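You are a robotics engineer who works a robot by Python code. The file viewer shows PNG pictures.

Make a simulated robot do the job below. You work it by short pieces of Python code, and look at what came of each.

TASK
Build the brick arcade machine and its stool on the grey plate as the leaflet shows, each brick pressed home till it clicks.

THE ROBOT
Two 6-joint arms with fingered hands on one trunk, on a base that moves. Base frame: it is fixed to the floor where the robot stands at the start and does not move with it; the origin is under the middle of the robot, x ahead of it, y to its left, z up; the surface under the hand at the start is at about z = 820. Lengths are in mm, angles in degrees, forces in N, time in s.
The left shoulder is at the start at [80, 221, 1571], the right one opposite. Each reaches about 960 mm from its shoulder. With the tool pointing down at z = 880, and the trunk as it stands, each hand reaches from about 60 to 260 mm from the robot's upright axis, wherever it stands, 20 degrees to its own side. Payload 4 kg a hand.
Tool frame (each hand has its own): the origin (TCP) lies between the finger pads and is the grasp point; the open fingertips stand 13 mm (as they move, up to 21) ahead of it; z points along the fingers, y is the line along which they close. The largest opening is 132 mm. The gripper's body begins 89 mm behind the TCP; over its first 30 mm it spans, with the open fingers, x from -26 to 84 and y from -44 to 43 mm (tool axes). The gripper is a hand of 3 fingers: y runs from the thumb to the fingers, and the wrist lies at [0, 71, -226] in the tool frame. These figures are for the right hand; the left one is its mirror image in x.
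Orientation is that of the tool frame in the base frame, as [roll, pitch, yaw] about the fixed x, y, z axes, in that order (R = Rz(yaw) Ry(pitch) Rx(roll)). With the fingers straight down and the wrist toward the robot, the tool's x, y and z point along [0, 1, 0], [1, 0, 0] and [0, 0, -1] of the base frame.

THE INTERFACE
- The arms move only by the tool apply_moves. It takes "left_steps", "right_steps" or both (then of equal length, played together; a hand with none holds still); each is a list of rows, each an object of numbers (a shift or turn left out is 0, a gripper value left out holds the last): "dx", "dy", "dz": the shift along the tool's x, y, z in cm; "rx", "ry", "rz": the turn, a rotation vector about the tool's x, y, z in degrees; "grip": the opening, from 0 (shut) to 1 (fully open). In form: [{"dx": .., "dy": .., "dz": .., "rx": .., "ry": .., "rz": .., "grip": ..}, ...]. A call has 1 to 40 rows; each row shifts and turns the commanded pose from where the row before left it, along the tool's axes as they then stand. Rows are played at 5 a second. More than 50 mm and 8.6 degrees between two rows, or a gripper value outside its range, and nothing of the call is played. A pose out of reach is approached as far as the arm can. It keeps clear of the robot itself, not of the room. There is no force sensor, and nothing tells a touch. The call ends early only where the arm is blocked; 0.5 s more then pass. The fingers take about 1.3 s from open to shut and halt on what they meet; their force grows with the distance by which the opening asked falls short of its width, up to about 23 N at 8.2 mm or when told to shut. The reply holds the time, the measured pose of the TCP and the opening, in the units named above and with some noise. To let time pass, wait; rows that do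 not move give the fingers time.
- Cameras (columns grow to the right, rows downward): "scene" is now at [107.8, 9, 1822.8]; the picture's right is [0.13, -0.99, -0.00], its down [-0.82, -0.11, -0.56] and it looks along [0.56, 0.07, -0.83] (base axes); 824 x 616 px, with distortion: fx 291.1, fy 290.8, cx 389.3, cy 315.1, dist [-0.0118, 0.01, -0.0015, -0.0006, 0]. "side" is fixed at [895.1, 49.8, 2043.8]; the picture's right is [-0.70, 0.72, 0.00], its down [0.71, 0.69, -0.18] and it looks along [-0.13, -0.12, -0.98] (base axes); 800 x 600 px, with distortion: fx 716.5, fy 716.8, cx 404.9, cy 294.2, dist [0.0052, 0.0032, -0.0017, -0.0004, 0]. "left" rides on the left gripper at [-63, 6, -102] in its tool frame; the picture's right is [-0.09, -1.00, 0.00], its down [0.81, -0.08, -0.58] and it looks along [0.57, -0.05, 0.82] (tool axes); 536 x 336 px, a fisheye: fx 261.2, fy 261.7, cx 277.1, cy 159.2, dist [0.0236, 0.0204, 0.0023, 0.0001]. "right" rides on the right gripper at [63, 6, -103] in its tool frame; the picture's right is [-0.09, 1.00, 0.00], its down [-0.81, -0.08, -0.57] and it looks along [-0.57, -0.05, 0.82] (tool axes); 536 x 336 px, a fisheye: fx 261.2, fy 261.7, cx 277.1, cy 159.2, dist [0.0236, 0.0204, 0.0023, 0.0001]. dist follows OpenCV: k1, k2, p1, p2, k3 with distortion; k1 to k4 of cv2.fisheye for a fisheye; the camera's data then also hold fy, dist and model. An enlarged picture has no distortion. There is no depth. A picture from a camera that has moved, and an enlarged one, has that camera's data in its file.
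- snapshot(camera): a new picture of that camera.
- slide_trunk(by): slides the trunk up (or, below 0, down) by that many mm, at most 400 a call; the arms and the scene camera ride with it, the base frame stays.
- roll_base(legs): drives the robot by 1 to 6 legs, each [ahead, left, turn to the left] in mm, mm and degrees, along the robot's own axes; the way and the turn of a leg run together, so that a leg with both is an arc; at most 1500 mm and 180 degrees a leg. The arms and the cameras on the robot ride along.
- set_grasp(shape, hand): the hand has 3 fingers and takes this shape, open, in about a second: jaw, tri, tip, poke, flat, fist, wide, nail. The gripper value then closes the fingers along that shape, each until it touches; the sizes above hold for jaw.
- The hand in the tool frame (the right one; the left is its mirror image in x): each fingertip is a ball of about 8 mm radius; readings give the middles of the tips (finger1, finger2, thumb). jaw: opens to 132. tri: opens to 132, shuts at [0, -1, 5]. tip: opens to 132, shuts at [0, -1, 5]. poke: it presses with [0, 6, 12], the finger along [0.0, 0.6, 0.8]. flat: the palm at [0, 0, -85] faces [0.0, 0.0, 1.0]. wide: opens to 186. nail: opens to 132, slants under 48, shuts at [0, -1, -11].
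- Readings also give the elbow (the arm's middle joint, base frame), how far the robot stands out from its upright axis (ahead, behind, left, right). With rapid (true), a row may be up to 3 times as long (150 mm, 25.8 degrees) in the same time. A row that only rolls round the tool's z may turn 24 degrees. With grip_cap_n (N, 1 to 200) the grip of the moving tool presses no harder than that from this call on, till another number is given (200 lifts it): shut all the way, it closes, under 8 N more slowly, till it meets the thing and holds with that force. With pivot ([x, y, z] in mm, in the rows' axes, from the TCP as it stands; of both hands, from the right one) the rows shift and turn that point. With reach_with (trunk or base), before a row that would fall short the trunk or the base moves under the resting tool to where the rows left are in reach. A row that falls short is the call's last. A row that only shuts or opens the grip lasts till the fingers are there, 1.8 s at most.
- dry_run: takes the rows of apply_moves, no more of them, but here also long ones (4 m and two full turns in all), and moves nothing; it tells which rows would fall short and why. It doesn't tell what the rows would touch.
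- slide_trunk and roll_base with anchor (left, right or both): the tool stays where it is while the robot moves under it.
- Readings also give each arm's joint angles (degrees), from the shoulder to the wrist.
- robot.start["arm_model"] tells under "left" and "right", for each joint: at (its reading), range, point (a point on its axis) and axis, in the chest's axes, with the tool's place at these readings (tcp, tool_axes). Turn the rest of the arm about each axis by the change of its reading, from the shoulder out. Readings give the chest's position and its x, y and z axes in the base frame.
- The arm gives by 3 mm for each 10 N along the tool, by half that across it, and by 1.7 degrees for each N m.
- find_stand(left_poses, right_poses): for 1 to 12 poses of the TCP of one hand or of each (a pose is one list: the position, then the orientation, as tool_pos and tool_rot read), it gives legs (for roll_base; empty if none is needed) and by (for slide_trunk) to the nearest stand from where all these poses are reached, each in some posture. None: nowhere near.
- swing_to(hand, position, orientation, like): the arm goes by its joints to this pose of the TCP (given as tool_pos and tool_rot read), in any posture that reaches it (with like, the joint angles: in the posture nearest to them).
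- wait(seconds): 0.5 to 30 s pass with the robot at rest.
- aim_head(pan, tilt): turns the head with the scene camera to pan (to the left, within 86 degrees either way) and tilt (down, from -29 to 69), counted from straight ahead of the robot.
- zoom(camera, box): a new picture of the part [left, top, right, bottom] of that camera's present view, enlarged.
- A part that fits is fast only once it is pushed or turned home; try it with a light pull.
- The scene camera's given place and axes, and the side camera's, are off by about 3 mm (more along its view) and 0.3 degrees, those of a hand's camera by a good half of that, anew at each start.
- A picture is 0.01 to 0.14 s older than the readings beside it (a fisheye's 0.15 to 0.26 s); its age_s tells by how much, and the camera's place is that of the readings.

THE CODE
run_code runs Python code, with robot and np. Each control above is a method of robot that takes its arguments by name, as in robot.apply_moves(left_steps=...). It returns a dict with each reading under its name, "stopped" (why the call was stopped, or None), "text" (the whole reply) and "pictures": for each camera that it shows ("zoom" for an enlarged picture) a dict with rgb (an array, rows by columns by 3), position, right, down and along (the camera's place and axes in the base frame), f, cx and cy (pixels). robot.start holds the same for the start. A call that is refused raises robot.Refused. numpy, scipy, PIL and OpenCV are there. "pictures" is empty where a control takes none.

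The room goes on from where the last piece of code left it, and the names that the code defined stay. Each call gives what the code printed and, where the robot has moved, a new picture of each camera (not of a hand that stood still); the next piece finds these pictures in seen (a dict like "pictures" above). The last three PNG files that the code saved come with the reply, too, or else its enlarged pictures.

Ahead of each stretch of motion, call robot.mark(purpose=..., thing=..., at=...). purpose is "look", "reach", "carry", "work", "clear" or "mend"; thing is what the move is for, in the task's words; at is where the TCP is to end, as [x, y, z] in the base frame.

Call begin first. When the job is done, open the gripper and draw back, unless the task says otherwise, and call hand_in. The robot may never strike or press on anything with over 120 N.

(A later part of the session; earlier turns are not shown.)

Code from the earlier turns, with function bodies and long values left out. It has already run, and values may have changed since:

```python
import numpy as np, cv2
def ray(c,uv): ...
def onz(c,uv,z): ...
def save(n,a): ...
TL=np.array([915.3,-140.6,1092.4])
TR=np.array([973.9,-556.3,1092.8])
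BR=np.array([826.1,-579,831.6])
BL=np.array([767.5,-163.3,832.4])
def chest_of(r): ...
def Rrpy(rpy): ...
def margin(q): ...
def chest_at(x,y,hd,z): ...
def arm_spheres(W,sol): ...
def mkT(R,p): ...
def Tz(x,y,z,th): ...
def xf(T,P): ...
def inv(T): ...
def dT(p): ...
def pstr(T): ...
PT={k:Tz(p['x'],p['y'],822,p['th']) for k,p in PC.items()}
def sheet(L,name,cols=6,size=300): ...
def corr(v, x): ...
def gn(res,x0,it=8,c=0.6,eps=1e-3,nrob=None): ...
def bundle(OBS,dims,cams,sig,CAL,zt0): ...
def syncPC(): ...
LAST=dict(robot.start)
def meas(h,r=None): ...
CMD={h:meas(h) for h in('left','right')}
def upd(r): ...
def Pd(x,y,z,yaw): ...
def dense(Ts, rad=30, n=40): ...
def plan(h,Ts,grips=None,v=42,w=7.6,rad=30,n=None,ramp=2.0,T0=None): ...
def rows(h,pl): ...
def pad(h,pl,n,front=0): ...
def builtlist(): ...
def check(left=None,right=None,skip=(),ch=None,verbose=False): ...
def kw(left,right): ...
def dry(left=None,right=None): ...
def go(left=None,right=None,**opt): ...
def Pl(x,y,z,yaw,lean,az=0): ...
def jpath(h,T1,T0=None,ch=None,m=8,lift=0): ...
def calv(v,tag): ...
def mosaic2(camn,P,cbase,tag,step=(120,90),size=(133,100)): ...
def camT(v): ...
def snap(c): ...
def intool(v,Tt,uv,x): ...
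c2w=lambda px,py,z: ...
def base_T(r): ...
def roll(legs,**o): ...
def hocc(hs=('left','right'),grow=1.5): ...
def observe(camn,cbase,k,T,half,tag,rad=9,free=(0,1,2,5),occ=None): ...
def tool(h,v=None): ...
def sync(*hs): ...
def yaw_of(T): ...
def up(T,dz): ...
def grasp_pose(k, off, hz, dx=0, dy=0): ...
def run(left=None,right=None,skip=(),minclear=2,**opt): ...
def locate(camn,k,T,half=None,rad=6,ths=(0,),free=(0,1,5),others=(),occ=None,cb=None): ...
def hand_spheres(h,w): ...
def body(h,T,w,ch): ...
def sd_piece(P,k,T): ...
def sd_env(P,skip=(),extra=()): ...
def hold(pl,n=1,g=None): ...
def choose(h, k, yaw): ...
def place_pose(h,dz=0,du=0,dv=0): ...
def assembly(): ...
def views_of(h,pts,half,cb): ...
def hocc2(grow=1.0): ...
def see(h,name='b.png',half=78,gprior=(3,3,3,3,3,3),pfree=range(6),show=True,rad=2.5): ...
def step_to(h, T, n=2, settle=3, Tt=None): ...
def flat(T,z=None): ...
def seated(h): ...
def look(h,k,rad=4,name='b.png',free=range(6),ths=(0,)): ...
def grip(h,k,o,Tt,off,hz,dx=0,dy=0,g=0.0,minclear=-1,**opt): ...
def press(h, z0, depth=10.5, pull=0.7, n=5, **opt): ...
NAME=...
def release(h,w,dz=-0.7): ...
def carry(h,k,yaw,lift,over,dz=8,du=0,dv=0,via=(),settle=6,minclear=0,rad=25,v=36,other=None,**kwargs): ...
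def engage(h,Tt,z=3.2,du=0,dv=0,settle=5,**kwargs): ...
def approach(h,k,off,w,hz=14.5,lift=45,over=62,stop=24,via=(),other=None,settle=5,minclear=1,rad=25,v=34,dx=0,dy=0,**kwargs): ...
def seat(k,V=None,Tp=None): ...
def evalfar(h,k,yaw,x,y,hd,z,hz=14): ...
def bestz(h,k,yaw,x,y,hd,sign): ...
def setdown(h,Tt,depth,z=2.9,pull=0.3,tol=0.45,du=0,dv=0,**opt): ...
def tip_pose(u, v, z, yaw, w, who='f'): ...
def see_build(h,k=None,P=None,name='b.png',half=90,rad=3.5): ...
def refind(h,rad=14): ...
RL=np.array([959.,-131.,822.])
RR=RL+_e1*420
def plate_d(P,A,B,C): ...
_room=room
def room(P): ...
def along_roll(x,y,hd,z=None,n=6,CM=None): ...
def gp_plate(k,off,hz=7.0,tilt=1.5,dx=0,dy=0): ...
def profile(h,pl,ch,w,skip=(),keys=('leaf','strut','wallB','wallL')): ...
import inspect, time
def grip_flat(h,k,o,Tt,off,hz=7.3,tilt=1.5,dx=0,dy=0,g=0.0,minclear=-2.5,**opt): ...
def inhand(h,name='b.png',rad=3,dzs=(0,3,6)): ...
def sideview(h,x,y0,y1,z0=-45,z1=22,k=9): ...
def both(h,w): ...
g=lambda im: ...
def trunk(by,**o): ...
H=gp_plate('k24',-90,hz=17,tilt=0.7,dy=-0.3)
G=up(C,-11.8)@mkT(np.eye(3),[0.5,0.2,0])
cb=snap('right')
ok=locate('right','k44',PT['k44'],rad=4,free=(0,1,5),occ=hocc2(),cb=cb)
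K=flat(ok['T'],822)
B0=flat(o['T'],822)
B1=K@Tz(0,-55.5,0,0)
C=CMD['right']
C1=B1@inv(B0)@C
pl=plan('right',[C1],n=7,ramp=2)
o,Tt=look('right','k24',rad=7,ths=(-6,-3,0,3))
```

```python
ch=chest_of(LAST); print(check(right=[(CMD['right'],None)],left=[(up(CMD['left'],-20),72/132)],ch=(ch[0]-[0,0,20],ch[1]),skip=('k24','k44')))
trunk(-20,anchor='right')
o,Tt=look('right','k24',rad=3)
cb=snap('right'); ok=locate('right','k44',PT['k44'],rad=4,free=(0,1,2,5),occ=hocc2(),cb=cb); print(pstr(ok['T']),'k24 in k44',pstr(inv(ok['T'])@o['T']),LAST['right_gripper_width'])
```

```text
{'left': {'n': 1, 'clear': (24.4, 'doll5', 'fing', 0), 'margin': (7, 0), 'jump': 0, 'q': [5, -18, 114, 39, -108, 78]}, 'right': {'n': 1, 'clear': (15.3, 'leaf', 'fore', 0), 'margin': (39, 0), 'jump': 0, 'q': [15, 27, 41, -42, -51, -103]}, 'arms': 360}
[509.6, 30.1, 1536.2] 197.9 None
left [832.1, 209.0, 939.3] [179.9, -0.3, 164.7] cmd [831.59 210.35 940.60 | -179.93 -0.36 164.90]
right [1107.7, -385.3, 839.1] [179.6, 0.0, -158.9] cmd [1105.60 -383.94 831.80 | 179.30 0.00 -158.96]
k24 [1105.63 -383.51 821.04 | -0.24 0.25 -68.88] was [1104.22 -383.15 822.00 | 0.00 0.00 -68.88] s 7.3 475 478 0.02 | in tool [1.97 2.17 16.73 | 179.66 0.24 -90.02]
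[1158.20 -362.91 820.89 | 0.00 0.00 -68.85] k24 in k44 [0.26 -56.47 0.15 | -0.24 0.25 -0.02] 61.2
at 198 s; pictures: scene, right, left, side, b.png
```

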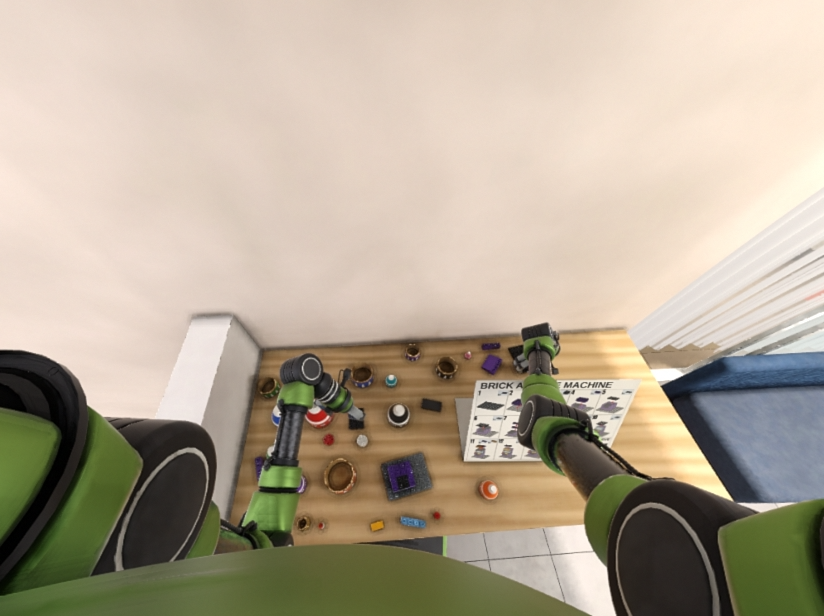

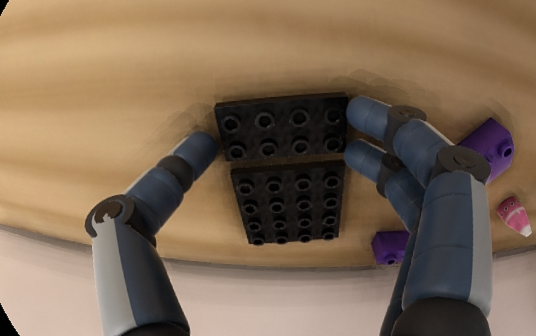

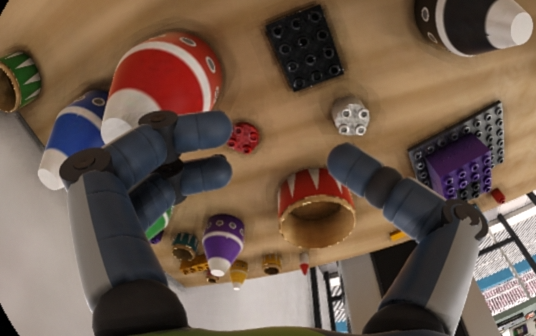

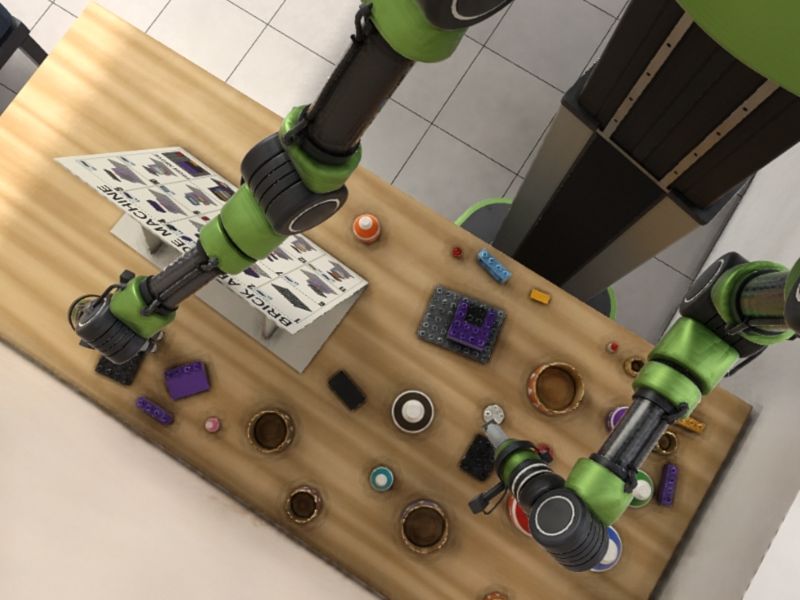

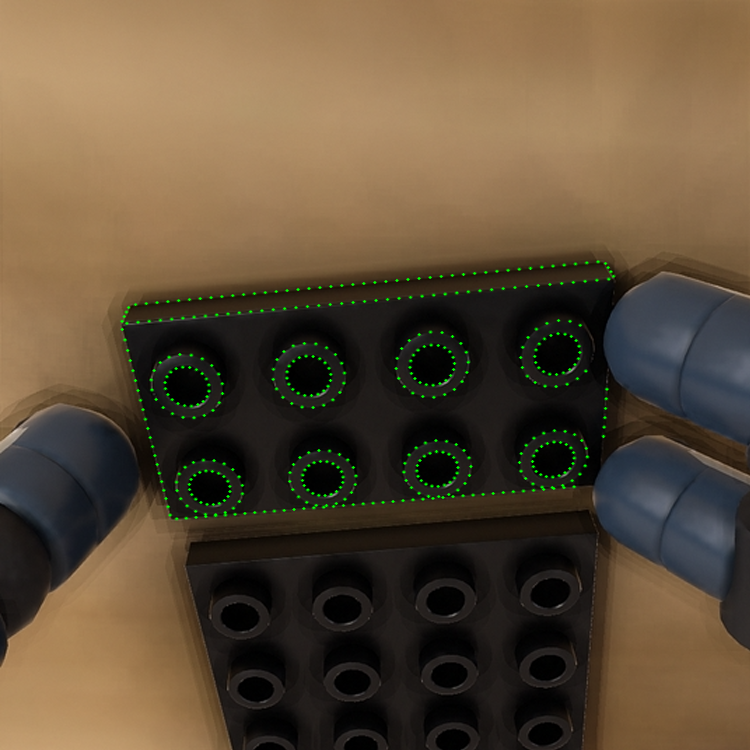

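```python
CMD['right']=Tt; Gh=inv(Tt)@o['T']; G=Tt@mkT(Rrpy([-0.3,0,0]),Gh[:3,3]-[0.2,0.75,11.6])
robot.mark(purpose='reach',thing=NAME['k24'],at=G[:3,3].round().tolist())
T1=G.copy(); T1[2,3]=Tt[2,3]-1
r=go(right=[(T1,None)]+hold(plan('right',[G],n=2,ramp=1,T0=T1),5))
PT['k24']=flat(o['T'],822); o,Tt=look('right','k24',rad=3)
cb=snap('right'); ok=locate('right','k44',PT['k44'],rad=4,free=(0,1,2,5),occ=hocc2(),cb=cb); print(pstr(ok['T']),'k24 in k44',pstr(inv(ok['T'])@o['T']))
```

```text
right t 199.6 at [1107.7, -383.8, 834.3] [179.4, 0.4, -158.8] err [1.6 0.4 1.7] w 61.2 [[12.3, 39.3, 5.0], [-12.0, 39.0, 4.6], [0.4, -40.1, 4.3]]
k24 [1104.12 -383.79 822.03 | -0.33 0.30 -68.84] was [1105.63 -383.51 822.00 | 0.00 0.00 -68.88] s 7.4 471 475 0.02 | in tool [2.97 0.61 12.63 | 179.46 0.38 -90.02]
[1156.80 -363.27 821.75 | 0.00 0.00 -68.88] k24 in k44 [0.16 -56.53 0.28 | -0.33 0.30 0.03]
at 200 s; pictures: scene, right, side, b.png
```

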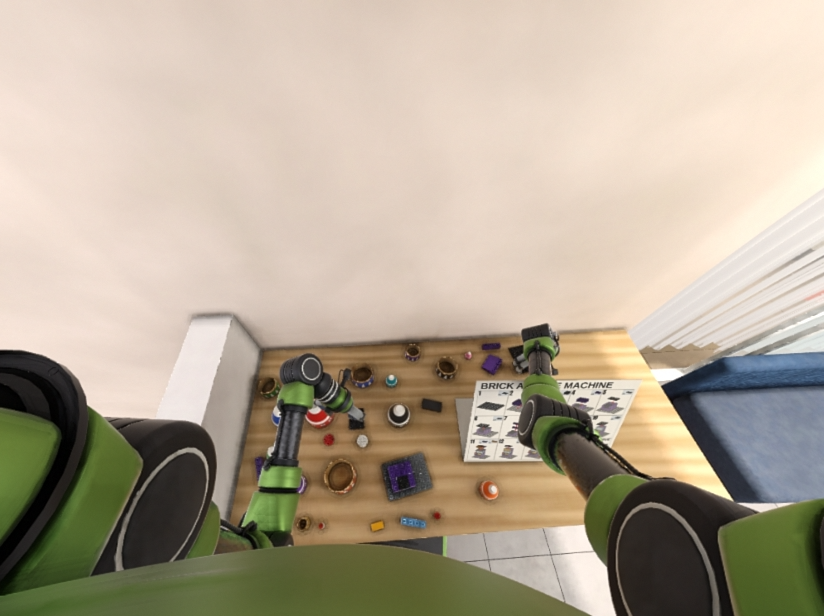

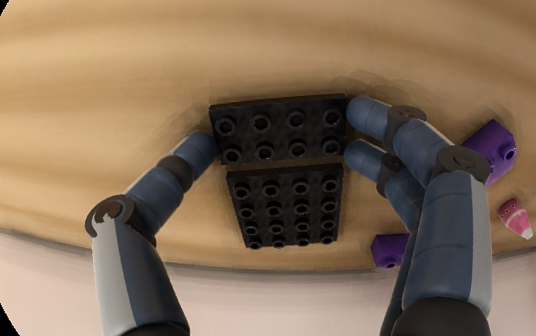

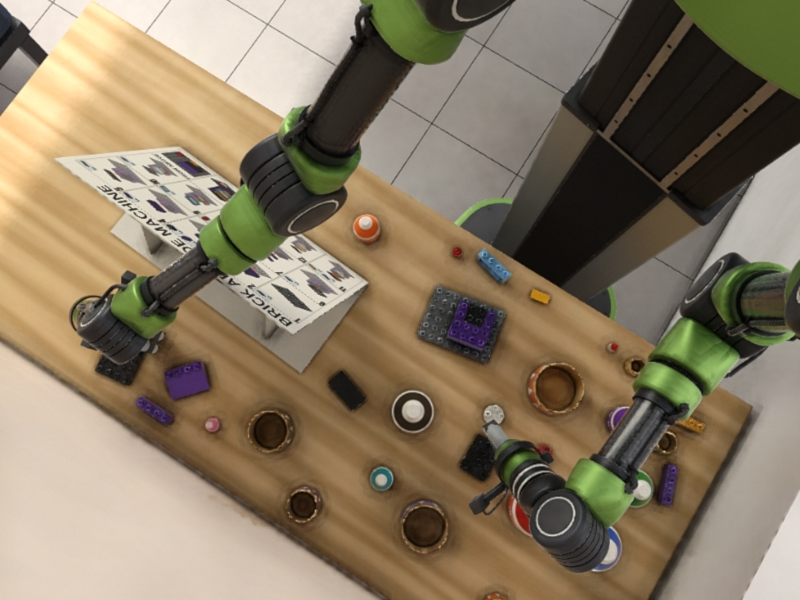

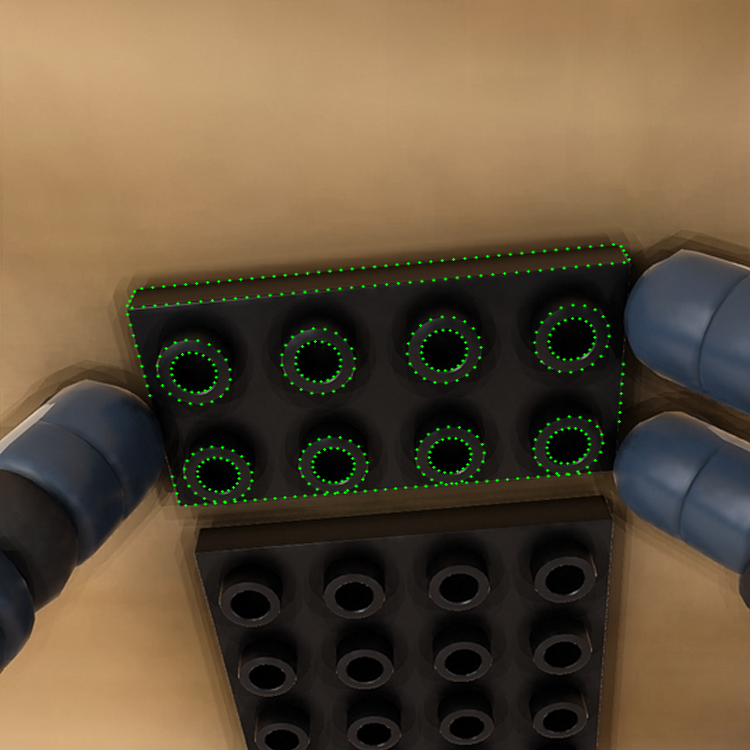

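```python
C=CMD['right']; n=K[:3,1]
sh=lambda d,z:mkT(C[:3,:3],C[:3,3]+n*d+[0,0,z])
pl=[(sh(0,20),None),(sh(36.5,21),None),(sh(36.5,13),None),(sh(36.5,7.5),None)]
robot.mark(purpose='carry',thing=NAME['k24'],at=pl[-1][0][:3,3].round().tolist())
r=run(right=hold(pl,4),skip=('k24','k44'))
PT['k24']=K@Tz(0,-20,10.3,0); o,Tt=look('right','k24',rad=6)
```

```text
{'right': {'n': 8, 'clear': (20.4, 'leaf', 'fore', 0), 'margin': (22, 3), 'jump': 14, 'q': [13, 37, 24, -46, -47, -96]}, 'arms': 355} 
right t 201.4 at [1136.0, -370.2, 837.6] [178.9, -0.2, -158.7] err [-4.2  0.9 -2.5] w 61.2 [[12.3, 39.3, 5.0], [-12.0, 39.0, 4.6], [0.4, -40.1, 4.3]]
k24 [1135.80 -372.31 832.07 | -1.68 0.61 -68.67] was [1137.34 -370.36 832.30 | 0.00 0.00 -68.88] s 4.8 306 486 0.03 | in tool [2.39 -1.45 6.06 | 178.37 0.47 -90.25]
at 201 s; pictures: scene, right, side, b.png
```

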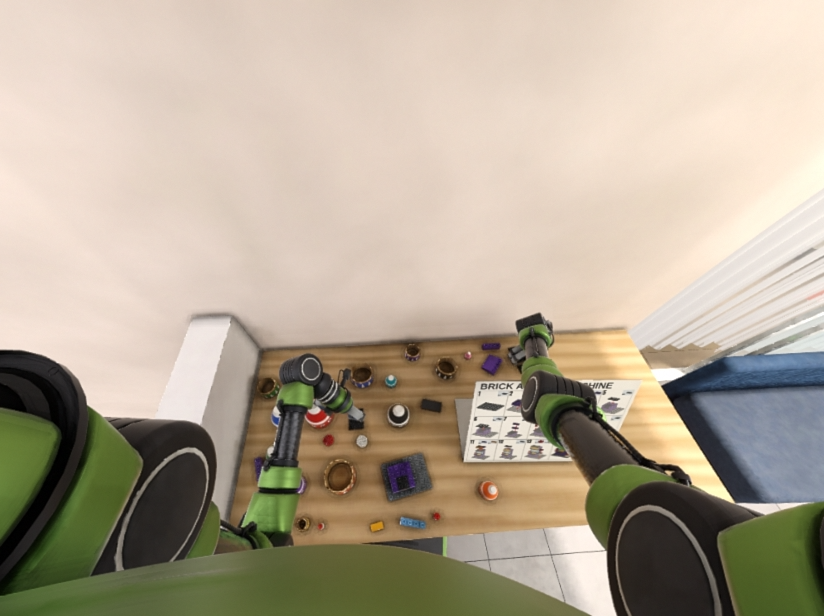

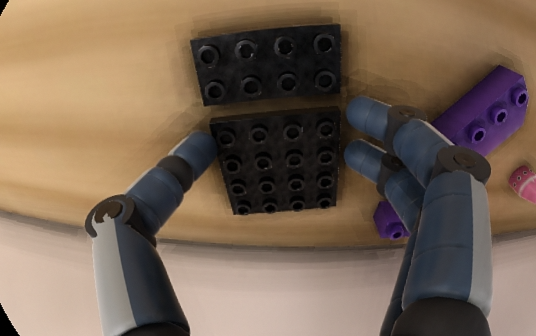

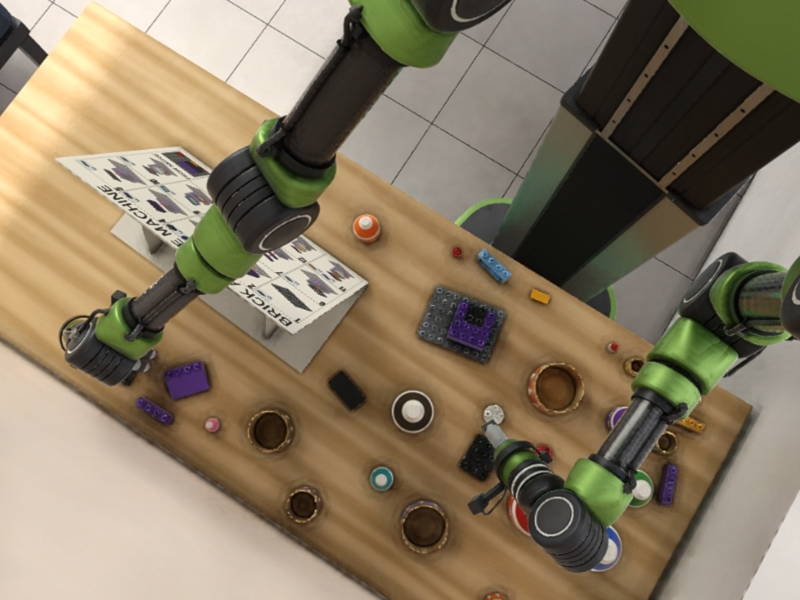

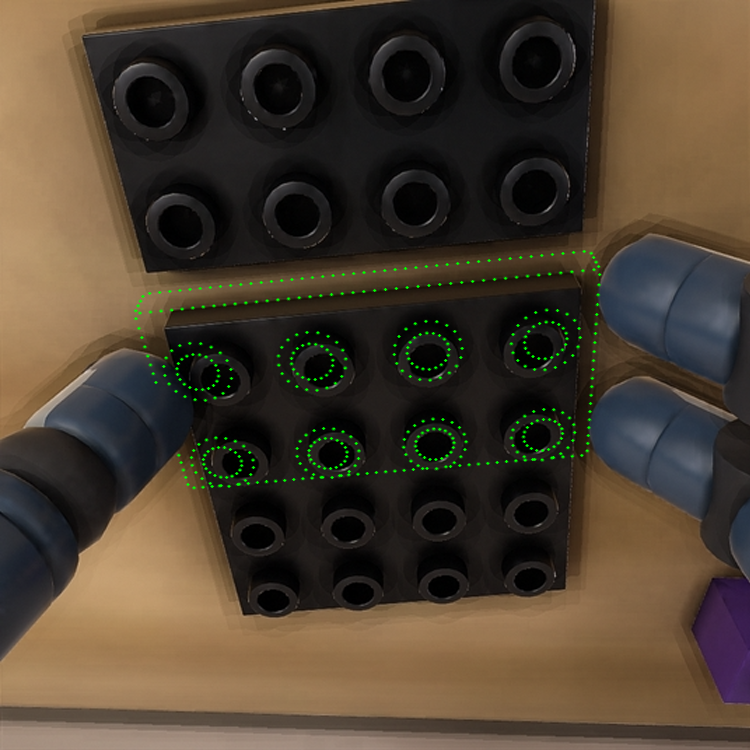

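```python
PT['k24']=K@Tz(0,-56.5,0,0); o,Tt=look('right','k24',rad=4)
cb=snap('right'); ok=locate('right','k44',PT['k44'],rad=4,free=(0,1,2,5),occ=hocc2(),cb=cb); print(pstr(ok['T']),'k24 in k44',pstr(inv(ok['T'])@o['T']),'k44 in tool',pstr(inv(Tt)@ok['T']))
save('c.png',robot.zoom(camera='side',box=[480,230,620,370])['pictures']['zoom']['rgb'])
```

```text
k24 [1105.37 -384.13 822.52 | 1.63 0.35 -69.02] was [1103.29 -383.51 822.00 | 0.00 0.00 -68.88] s 7.7 494 499 0.05 | in tool [35.02 -1.71 15.63 | -178.32 0.72 -89.90]
[1157.58 -363.78 822.60 | 0.00 0.00 -68.87] k24 in k44 [0.16 -56.03 -0.08 | 1.63 0.35 -0.15] k44 in tool [-21.01 -1.51 15.51 | -179.95 1.08 -90.05]
at 201 s; pictures: b.png, c.png
```

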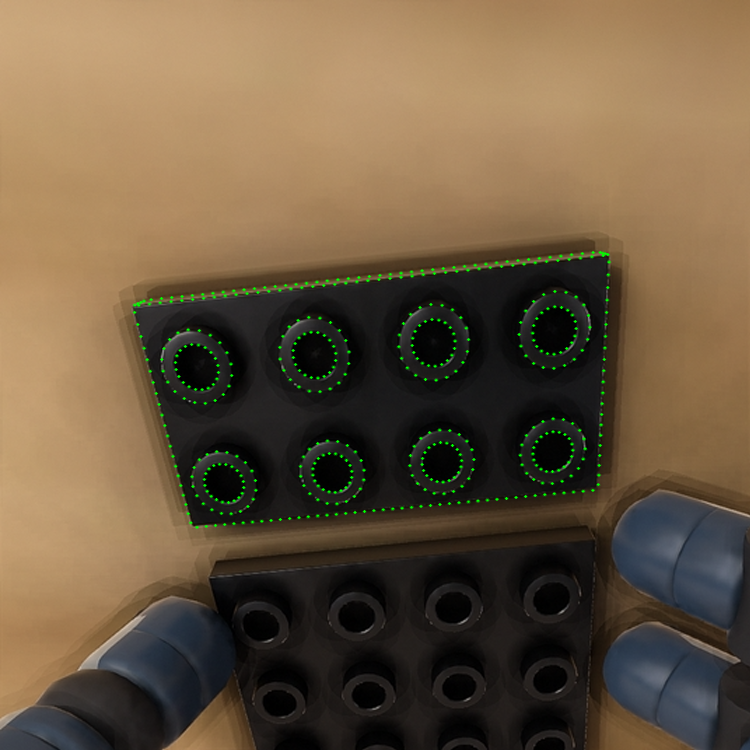

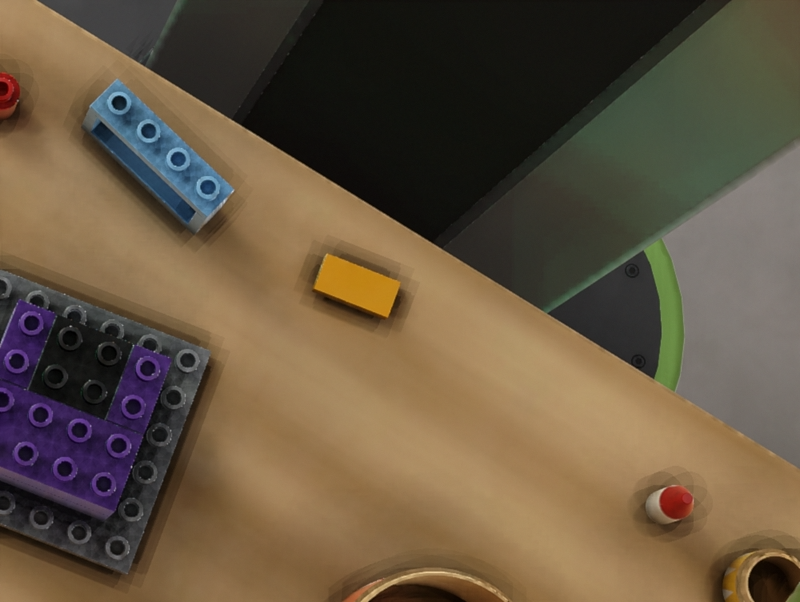

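```python
CMD['right']=Tt; Gh=inv(Tt)@o['T']; G=Tt@mkT(Rrpy([0.4,0,0]),Gh[:3,3]-[0.0,0.7,12.6])
G[2,3]=Tt[2,3]-(15.6-12.7)
robot.mark(purpose='mend',thing=NAME['k24'],at=G[:3,3].round().tolist())
r=run(right=[(up(Tt,2),67/132)]+hold(plan('right',[up(G,3),G],n=5,ramp=1.5,T0=up(Tt,2),rad=3),5),skip=('k24','k44'),minclear=-5)
PT['k24']=flat(o['T'],822); o,Tt=look('right','k24',rad=3)
```

```text
{'right': {'n': 11, 'clear': (16.1, 'leaf', 'fore', 5), 'margin': (26, 0), 'jump': 5, 'q': [15, 27, 42, -41, -51, -104]}, 'arms': 359} 
right t 203.7 at [1107.5, -384.6, 838.1] [179.5, -0.1, -158.9] err [1.8 0.4 2.9] w 66.1 [[12.1, 41.3, 4.8], [-12.2, 40.7, 5.5], [-0.4, -42.1, 3.9]]
k24 [1105.31 -384.66 821.51 | -0.26 0.13 -68.87] was [1105.37 -384.13 822.00 | 0.00 0.00 -69.02] s 7.6 493 493 0.01 | in tool [2.98 1.50 15.25 | 179.75 0.23 -90.05]
at 204 s; pictures: scene, right, side, b.png
```

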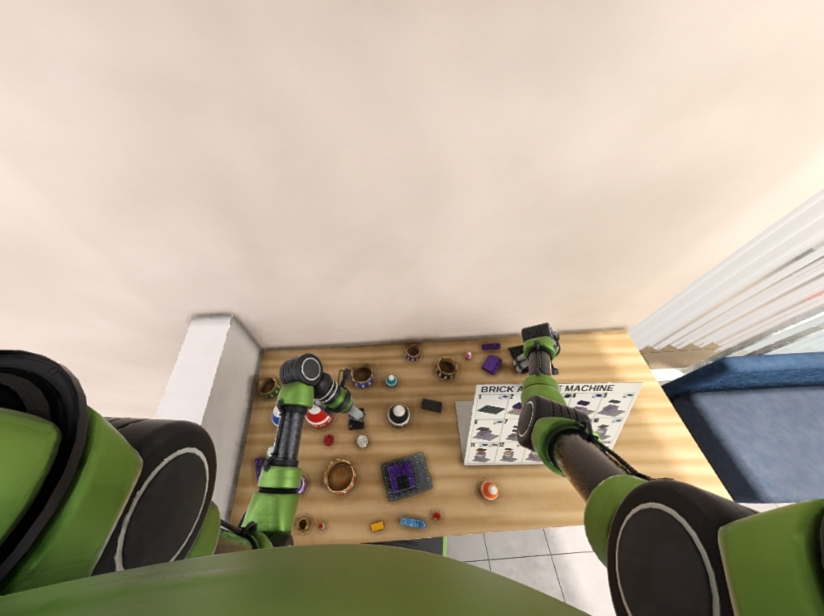

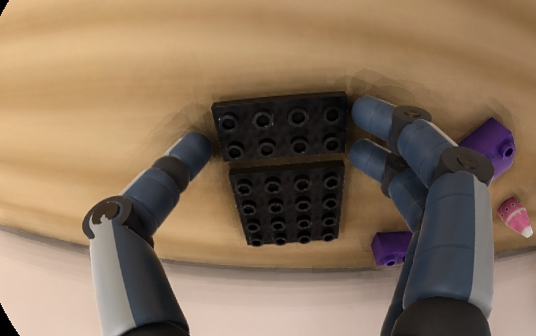

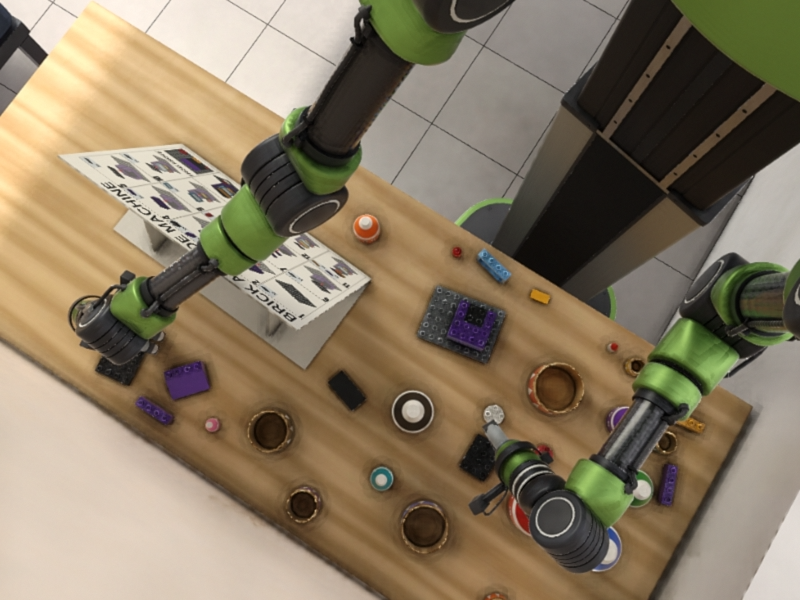

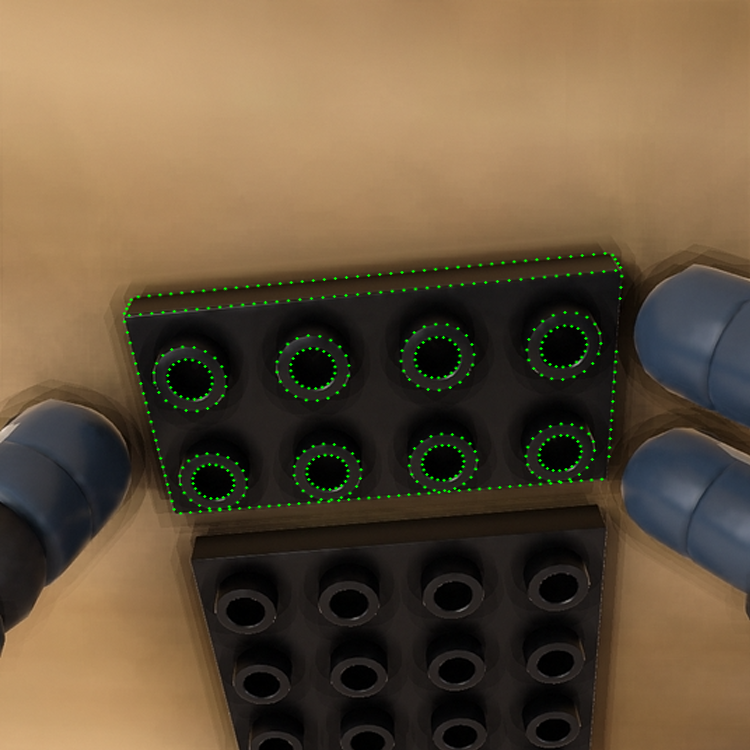

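```python
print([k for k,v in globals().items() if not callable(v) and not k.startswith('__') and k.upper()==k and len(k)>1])
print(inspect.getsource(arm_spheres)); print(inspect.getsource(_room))
a=robot.zoom(camera='side',box=[40,110,400,400])['pictures']['zoom']; save('b.png',a['rgb'])
b=robot.zoom(camera='scene',box=[440,300,660,480])['pictures']['zoom']; save('c.png',b['rgb'])
save('d.png',robot.snapshot(camera='left')['pictures']['left']['rgb'])
```

```text
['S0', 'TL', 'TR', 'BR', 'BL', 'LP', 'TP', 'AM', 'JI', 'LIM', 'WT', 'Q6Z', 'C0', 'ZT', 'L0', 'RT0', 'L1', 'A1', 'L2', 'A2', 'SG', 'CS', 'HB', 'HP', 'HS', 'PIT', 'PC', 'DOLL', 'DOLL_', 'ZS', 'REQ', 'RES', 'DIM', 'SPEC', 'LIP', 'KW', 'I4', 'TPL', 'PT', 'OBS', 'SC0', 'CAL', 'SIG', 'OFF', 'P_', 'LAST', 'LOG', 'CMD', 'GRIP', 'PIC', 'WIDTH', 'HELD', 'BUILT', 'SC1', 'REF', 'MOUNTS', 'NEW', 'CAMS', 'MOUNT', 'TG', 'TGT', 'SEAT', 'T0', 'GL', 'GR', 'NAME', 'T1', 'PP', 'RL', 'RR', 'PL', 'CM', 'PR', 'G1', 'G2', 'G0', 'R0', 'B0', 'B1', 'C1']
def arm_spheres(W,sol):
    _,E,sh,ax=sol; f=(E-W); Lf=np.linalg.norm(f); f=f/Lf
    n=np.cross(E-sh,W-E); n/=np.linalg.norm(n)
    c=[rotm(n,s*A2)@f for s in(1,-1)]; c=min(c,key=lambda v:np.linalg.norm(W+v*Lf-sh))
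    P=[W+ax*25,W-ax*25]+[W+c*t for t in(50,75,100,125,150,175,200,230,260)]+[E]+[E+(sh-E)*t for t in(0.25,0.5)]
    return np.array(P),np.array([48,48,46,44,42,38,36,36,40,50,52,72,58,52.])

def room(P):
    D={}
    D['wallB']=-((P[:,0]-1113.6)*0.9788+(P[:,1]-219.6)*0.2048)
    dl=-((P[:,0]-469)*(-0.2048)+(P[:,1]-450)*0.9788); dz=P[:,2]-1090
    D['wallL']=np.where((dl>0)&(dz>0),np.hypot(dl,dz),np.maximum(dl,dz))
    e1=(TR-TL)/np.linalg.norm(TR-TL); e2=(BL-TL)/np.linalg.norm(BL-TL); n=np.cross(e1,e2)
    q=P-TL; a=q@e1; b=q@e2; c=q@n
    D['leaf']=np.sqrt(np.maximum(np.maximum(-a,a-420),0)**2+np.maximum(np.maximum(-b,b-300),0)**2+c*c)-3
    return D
at 204 s; pictures: b.png, c.png, d.png
```

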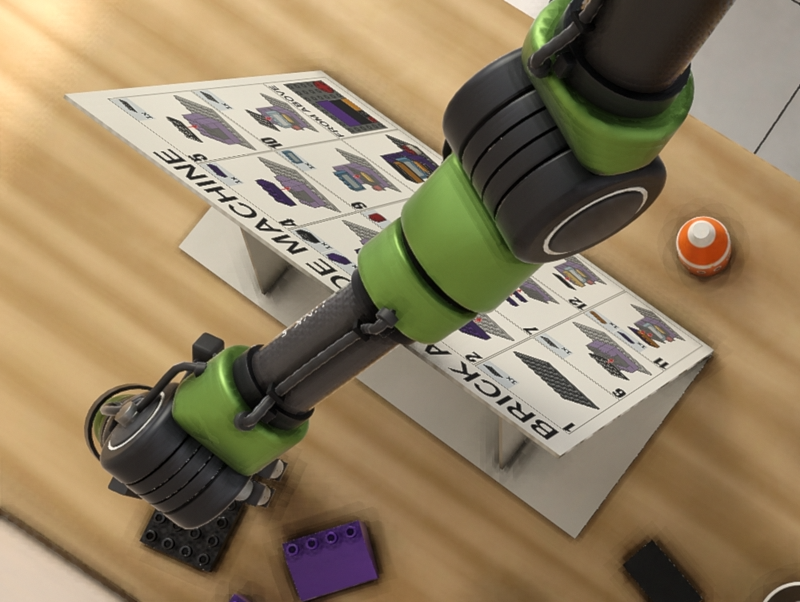

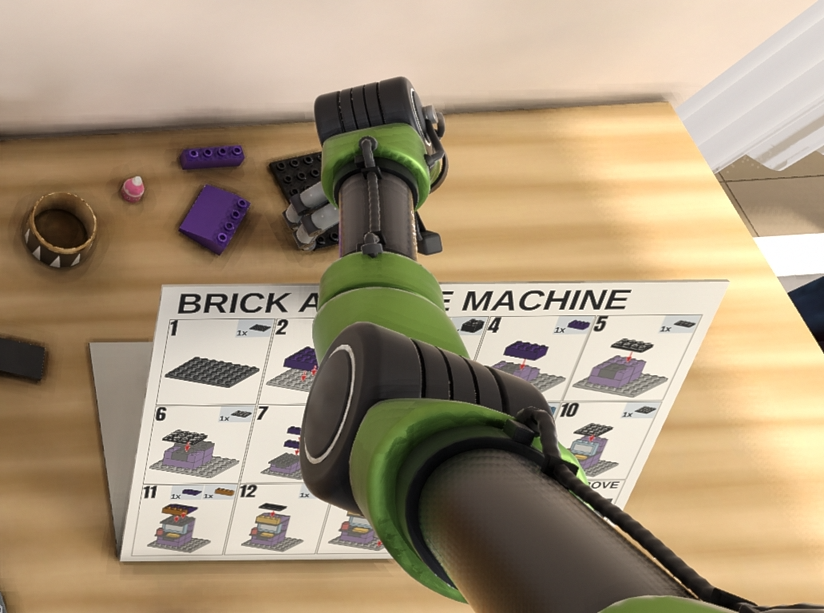

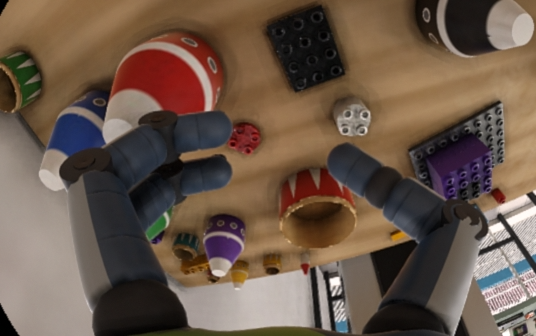

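```python
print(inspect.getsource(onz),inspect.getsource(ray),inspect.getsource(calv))
va=calv(dict(a),'side')
old=dict(TL=TL.copy(),TR=TR.copy(),BL=BL.copy(),BR=BR.copy())
for n,px in(('TL',(560,455.5)),('TR',(65,95)),('BL',(713,350)),('BR',(323,72))):
    p=onz(va,px,old[n][2]); print(n,np.round(p,1),np.round(p-old[n],1))
c1=robot.zoom(camera='side',box=[480,60,760,340])['pictures']['zoom']; c2=robot.zoom(camera='left',box=[320,180,480,336])['pictures']['zoom']
gm=lambda im:np.clip(255*(im/255.)**0.5,0,255).astype(np.uint8)
save('b.png',gm(c1['rgb'])); save('c.png',gm(c2['rgb']))
```

```text
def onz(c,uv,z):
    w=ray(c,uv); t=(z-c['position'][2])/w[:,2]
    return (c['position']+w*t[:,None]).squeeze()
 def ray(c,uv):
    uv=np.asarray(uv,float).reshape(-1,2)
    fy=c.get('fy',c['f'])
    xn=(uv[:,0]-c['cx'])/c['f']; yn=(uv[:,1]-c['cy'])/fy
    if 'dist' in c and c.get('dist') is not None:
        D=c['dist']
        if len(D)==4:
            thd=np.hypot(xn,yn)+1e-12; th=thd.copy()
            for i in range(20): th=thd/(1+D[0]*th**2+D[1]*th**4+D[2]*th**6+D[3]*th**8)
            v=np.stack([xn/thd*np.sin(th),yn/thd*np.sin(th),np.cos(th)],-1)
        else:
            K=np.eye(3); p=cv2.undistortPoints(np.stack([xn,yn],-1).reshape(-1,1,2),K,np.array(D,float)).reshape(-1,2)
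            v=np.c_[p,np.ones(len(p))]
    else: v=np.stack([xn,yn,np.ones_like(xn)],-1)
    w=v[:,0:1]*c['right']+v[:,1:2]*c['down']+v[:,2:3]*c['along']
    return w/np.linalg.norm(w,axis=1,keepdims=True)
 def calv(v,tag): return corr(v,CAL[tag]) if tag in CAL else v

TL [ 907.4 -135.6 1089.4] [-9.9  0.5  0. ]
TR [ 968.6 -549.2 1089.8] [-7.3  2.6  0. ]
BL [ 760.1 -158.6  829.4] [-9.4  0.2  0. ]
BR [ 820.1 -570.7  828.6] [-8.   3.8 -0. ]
at 204 s; pictures: b.png, c.png
```

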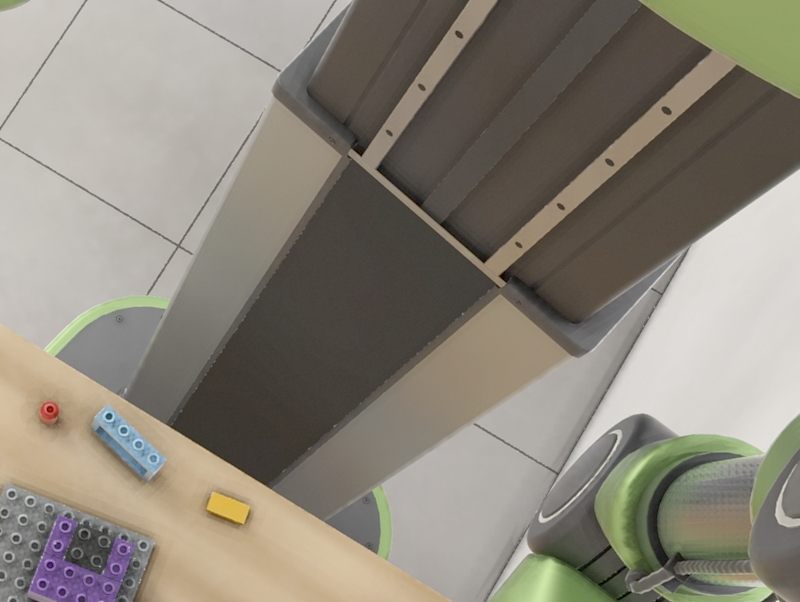

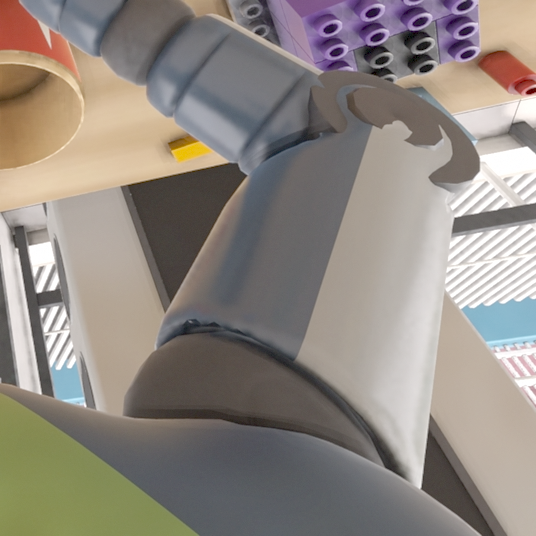

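```python
for n,d in(('TL',(-9.9,0.5)),('TR',(-7.3,2.6)),('BL',(-9.4,0.2)),('BR',(-8,3.8))): globals()[n][:2]+=d
RL[:2]+=(-9.5,0.4); RR[:2]+=(-7.5,3)
v1=calv(dict(c1),'side'); v2=calv(dict(c2),'left')
def az(v,px): w=ray(v,px); return v['position'][:2],(w[:,:2]/np.linalg.norm(w[:,:2],axis=1,keepdims=True))
def inter(p,d,q,e):
    t=np.linalg.solve(np.c_[d,-e],q-p); return p+d*t[0]
for nm,s,l in(('left groove edge',[(503,290),(295,477)],[(121,187),(162,310)]),('right groove edge',[(345,158),(165,420)],[(430,420),(490,500)]),('right outer',[(274,97),(127,392)],[(443,292),(535,412)])):
    p,d=az(v1,s); q,e=az(v2,l); print(nm,np.degrees(np.arctan2(d[:,1],d[:,0])).round(2),np.degrees(np.arctan2(e[:,1],e[:,0])).round(2),inter(p,d.mean(0),q,e.mean(0)).round())
print('table edge',onz(v1,[(0,325),(445,598)],822).round())
```

```text
left groove edge [174.37 173.6 ] [-166.46 -166.66] [461.  97.]
right groove edge [-169.77 -169.04] [-152.47 -151.98] [455. -31.]
right outer [-162.72 -162.74] [-147.1  -147.03] [451. -87.]
table edge [[ 596. -165.  822.]
 [ 512.  245.  822.]]
at 204 s; pictures: none, as the robot has not moved
```

```python
def colgap(x,y,hd):
    P=xf(Tz(x,y,0,hd),[(-59,-120,0),(-59,120,0)]); return float(np.min((596-(P[:,1]+165)*84/410-P[:,0])*0.98))
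def chest_real(x,y,hd,z): 
    c=chest_at(x,y,hd,z); return (c[0]-c[1]@[10,0,0],c[1])
def leafclr(h,T,w,ch):
    P,r,lab,q=body(h,T,w,ch)
    if q is None: return -99,-99
    D=room(P); return round(min((D['leaf']-r).min(),(D['strut']-r).min()+10)),round(min(margin(q),q[2]))
poses=[Pd(*xf(K,[0,d,0])[:2],z,-158.9) for d,z in((-56,832),(-56,856),(-20,856),(-20,838))]
print('now',[leafclr('right',T,62,chest_of(LAST)) for T in poses+[Tt]])
res=[]
for x in range(510,600,10):
  for y in(31,0,-30):
    for hd in(0.5,5,10):
      for z in(1560,1570,1580):
        if colgap(x,y,hd)<28: continue
        e=[leafclr('right',T,62,chest_real(x,y,hd,z)) for T in poses]
        if min(m for c,m in e)>=22: res.append((min(c for c,m in e),x,y,hd,z,round(colgap(x,y,hd)),e))
for r_ in sorted(res,reverse=True)[:8]: print(r_)
print([r_ for r_ in sorted(res,reverse=True) if r_[2]==31 and r_[3]==0.5][:3])
```

```text
now [(19, 39), (24, 48), (56, 35), (61, 24), (26, 39)]
(33, 540, 31, 5, 1580, 60, [(33, 37), (36, 47), (70, 35), (75, 22)])
(32, 530, 31, 10, 1580, 81, [(32, 39), (36, 49), (67, 38), (70, 27)])
(31, 560, 31, 0.5, 1580, 31, [(31, 39), (35, 49), (67, 37), (71, 26)])
(30, 550, 31, 5, 1580, 51, [(30, 41), (34, 50), (65, 40), (67, 30)])
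(30, 550, 0, 0.5, 1580, 47, [(30, 38), (34, 48), (67, 36), (72, 23)])
(30, 530, 31, 5, 1570, 70, [(30, 37), (33, 47), (66, 35), (72, 23)])
(30, 520, 0, 10, 1580, 97, [(30, 39), (34, 49), (67, 37), (71, 25)])
(29, 540, 31, 10, 1580, 71, [(29, 43), (34, 52), (63, 42), (64, 33)])
[(31, 560, 31, 0.5, 1580, 31, [(31, 39), (35, 49), (67, 37), (71, 26)]), (28, 550, 31, 0.5, 1570, 41, [(28, 39), (32, 49), (64, 37), (67, 27)]), (25, 560, 31, 0.5, 1570, 31, [(25, 43), (30, 52), (60, 42), (60, 33)])]
at 204 s; pictures: none, as the robot has not moved
```

```python
robot.mark(purpose='mend',thing=NAME['k24'],at=[1105,-384,834])
sync('right'); trunk(42)
print(colgap(552,31,2),along_roll(552,31,2)[0])
r=roll([[38,0,1.5]],anchor='right'); print(r['stopped'],r['chest position'])
B=base_T(r); CMD['left']=tool('left'); sync('right')
o,Tt=look('right','k24',rad=5)
print([leafclr('right',T,62,chest_of(LAST)) for T in poses])
```

```text
[512.8, 31.4, 1577.1] 205.0 None
left [831.9, 209.3, 981.8] [179.9, -0.4, 164.7] cmd [831.59 210.35 982.60 | -179.93 -0.36 164.90]
right [1105.7, -385.4, 876.5] [179.3, -0.3, -158.9] cmd [1108.67 -385.07 878.75 | 179.64 -0.01 -158.91]
41.9904226302607 (54.3, 'doll5', 'fing')
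[549.6, 30.9, 1.9] 207.3
left [865.8, 217.1, 980.6] [180.0, -0.3, 166.3] cmd [831.59 210.35 982.60 | -179.93 -0.36 164.90]
right [1105.6, -385.2, 877.1] [179.2, -0.2, -158.9] cmd [1108.67 -385.07 878.75 | 179.64 -0.01 -158.91]
None [551.4, 30.4, 1578.1]
k24 [1105.62 -383.74 822.47 | 0.01 0.40 -68.93] was [1105.37 -384.13 822.00 | 0.00 0.00 -69.02] s 7.7 499 499 0.02 | in tool [0.89 0.96 53.81 | -179.84 0.38 -90.05]
[(30, 40), (34, 49), (66, 38), (69, 28)]
at 207 s; pictures: scene, right, left, side, b.png
```

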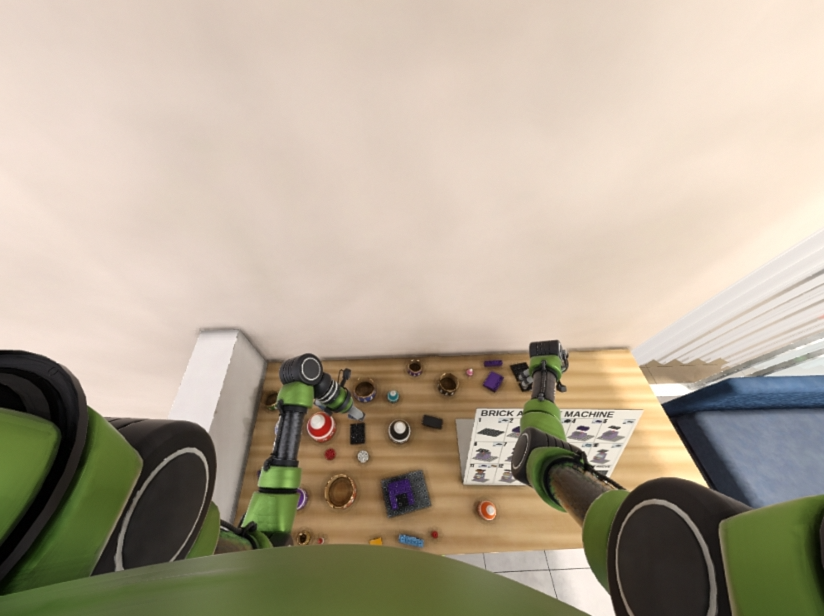

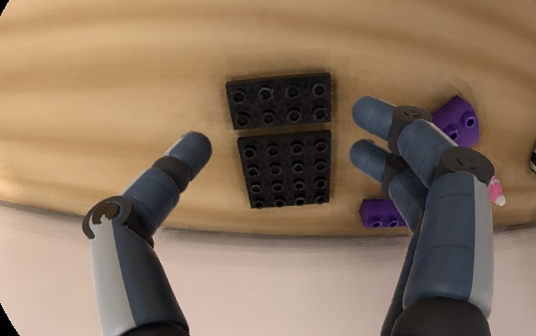

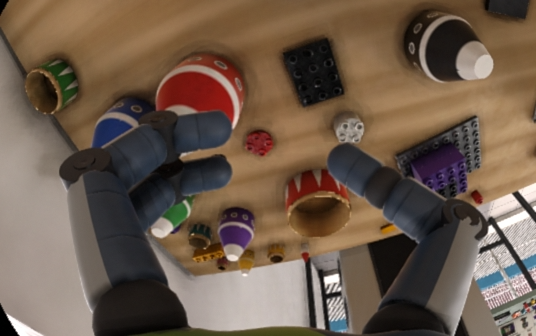

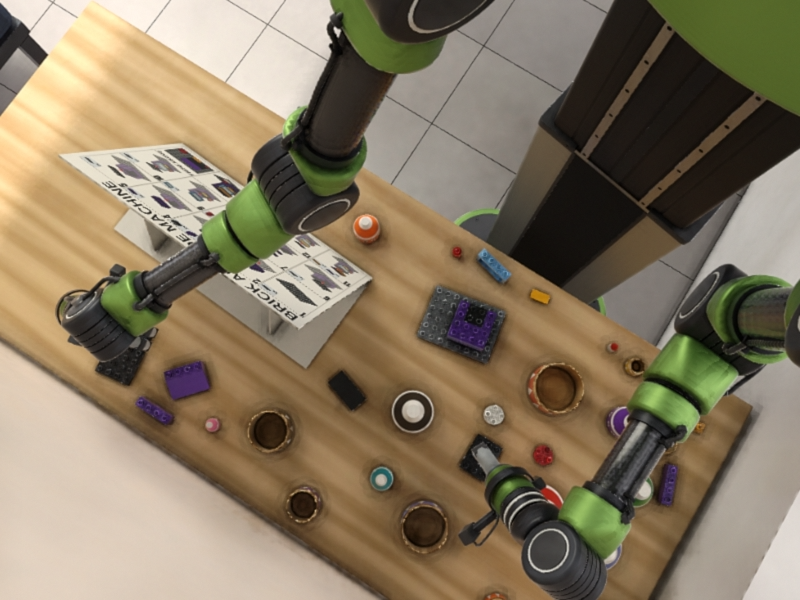

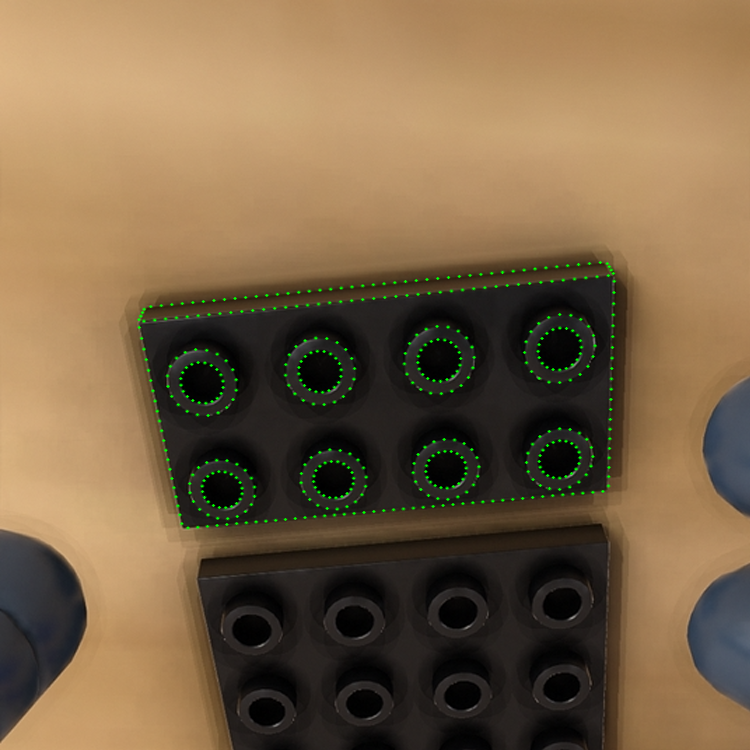

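```python
CMD['right']=Tt; Gh=inv(Tt)@o['T']; PT['k24']=flat(o['T'],o['T'][2,3])
G=gp_plate('k24',-90,hz=7.6,tilt=0.7,dx=0.3,dy=-0.1); print(pstr(G))
robot.mark(purpose='reach',thing=NAME['k24'],at=G[:3,3].round().tolist())
r=go(right=hold(plan('right',[G],v=12,ramp=2),5))
o,Tt=look('right','k24',rad=3)
```

```text
[1105.16 -383.38 834.67 | 179.30 0.00 -158.93]
right t 209.5 at [1104.6, -383.8, 835.8] [179.2, -0.3, -158.9] err [-0.6 -0.4  1.1] w 66.1 [[12.1, 41.3, 4.8], [-12.2, 40.7, 5.5], [-0.4, -42.1, 3.9]]
k24 [1105.16 -383.45 820.31 | -0.29 0.15 -68.93] was [1105.62 -383.74 822.47 | 0.00 0.00 -68.93] s 7.1 491 496 0.04 | in tool [-0.20 -0.42 13.35 | 179.95 0.62 -90.03]
at 210 s; pictures: scene, right, side, b.png
```

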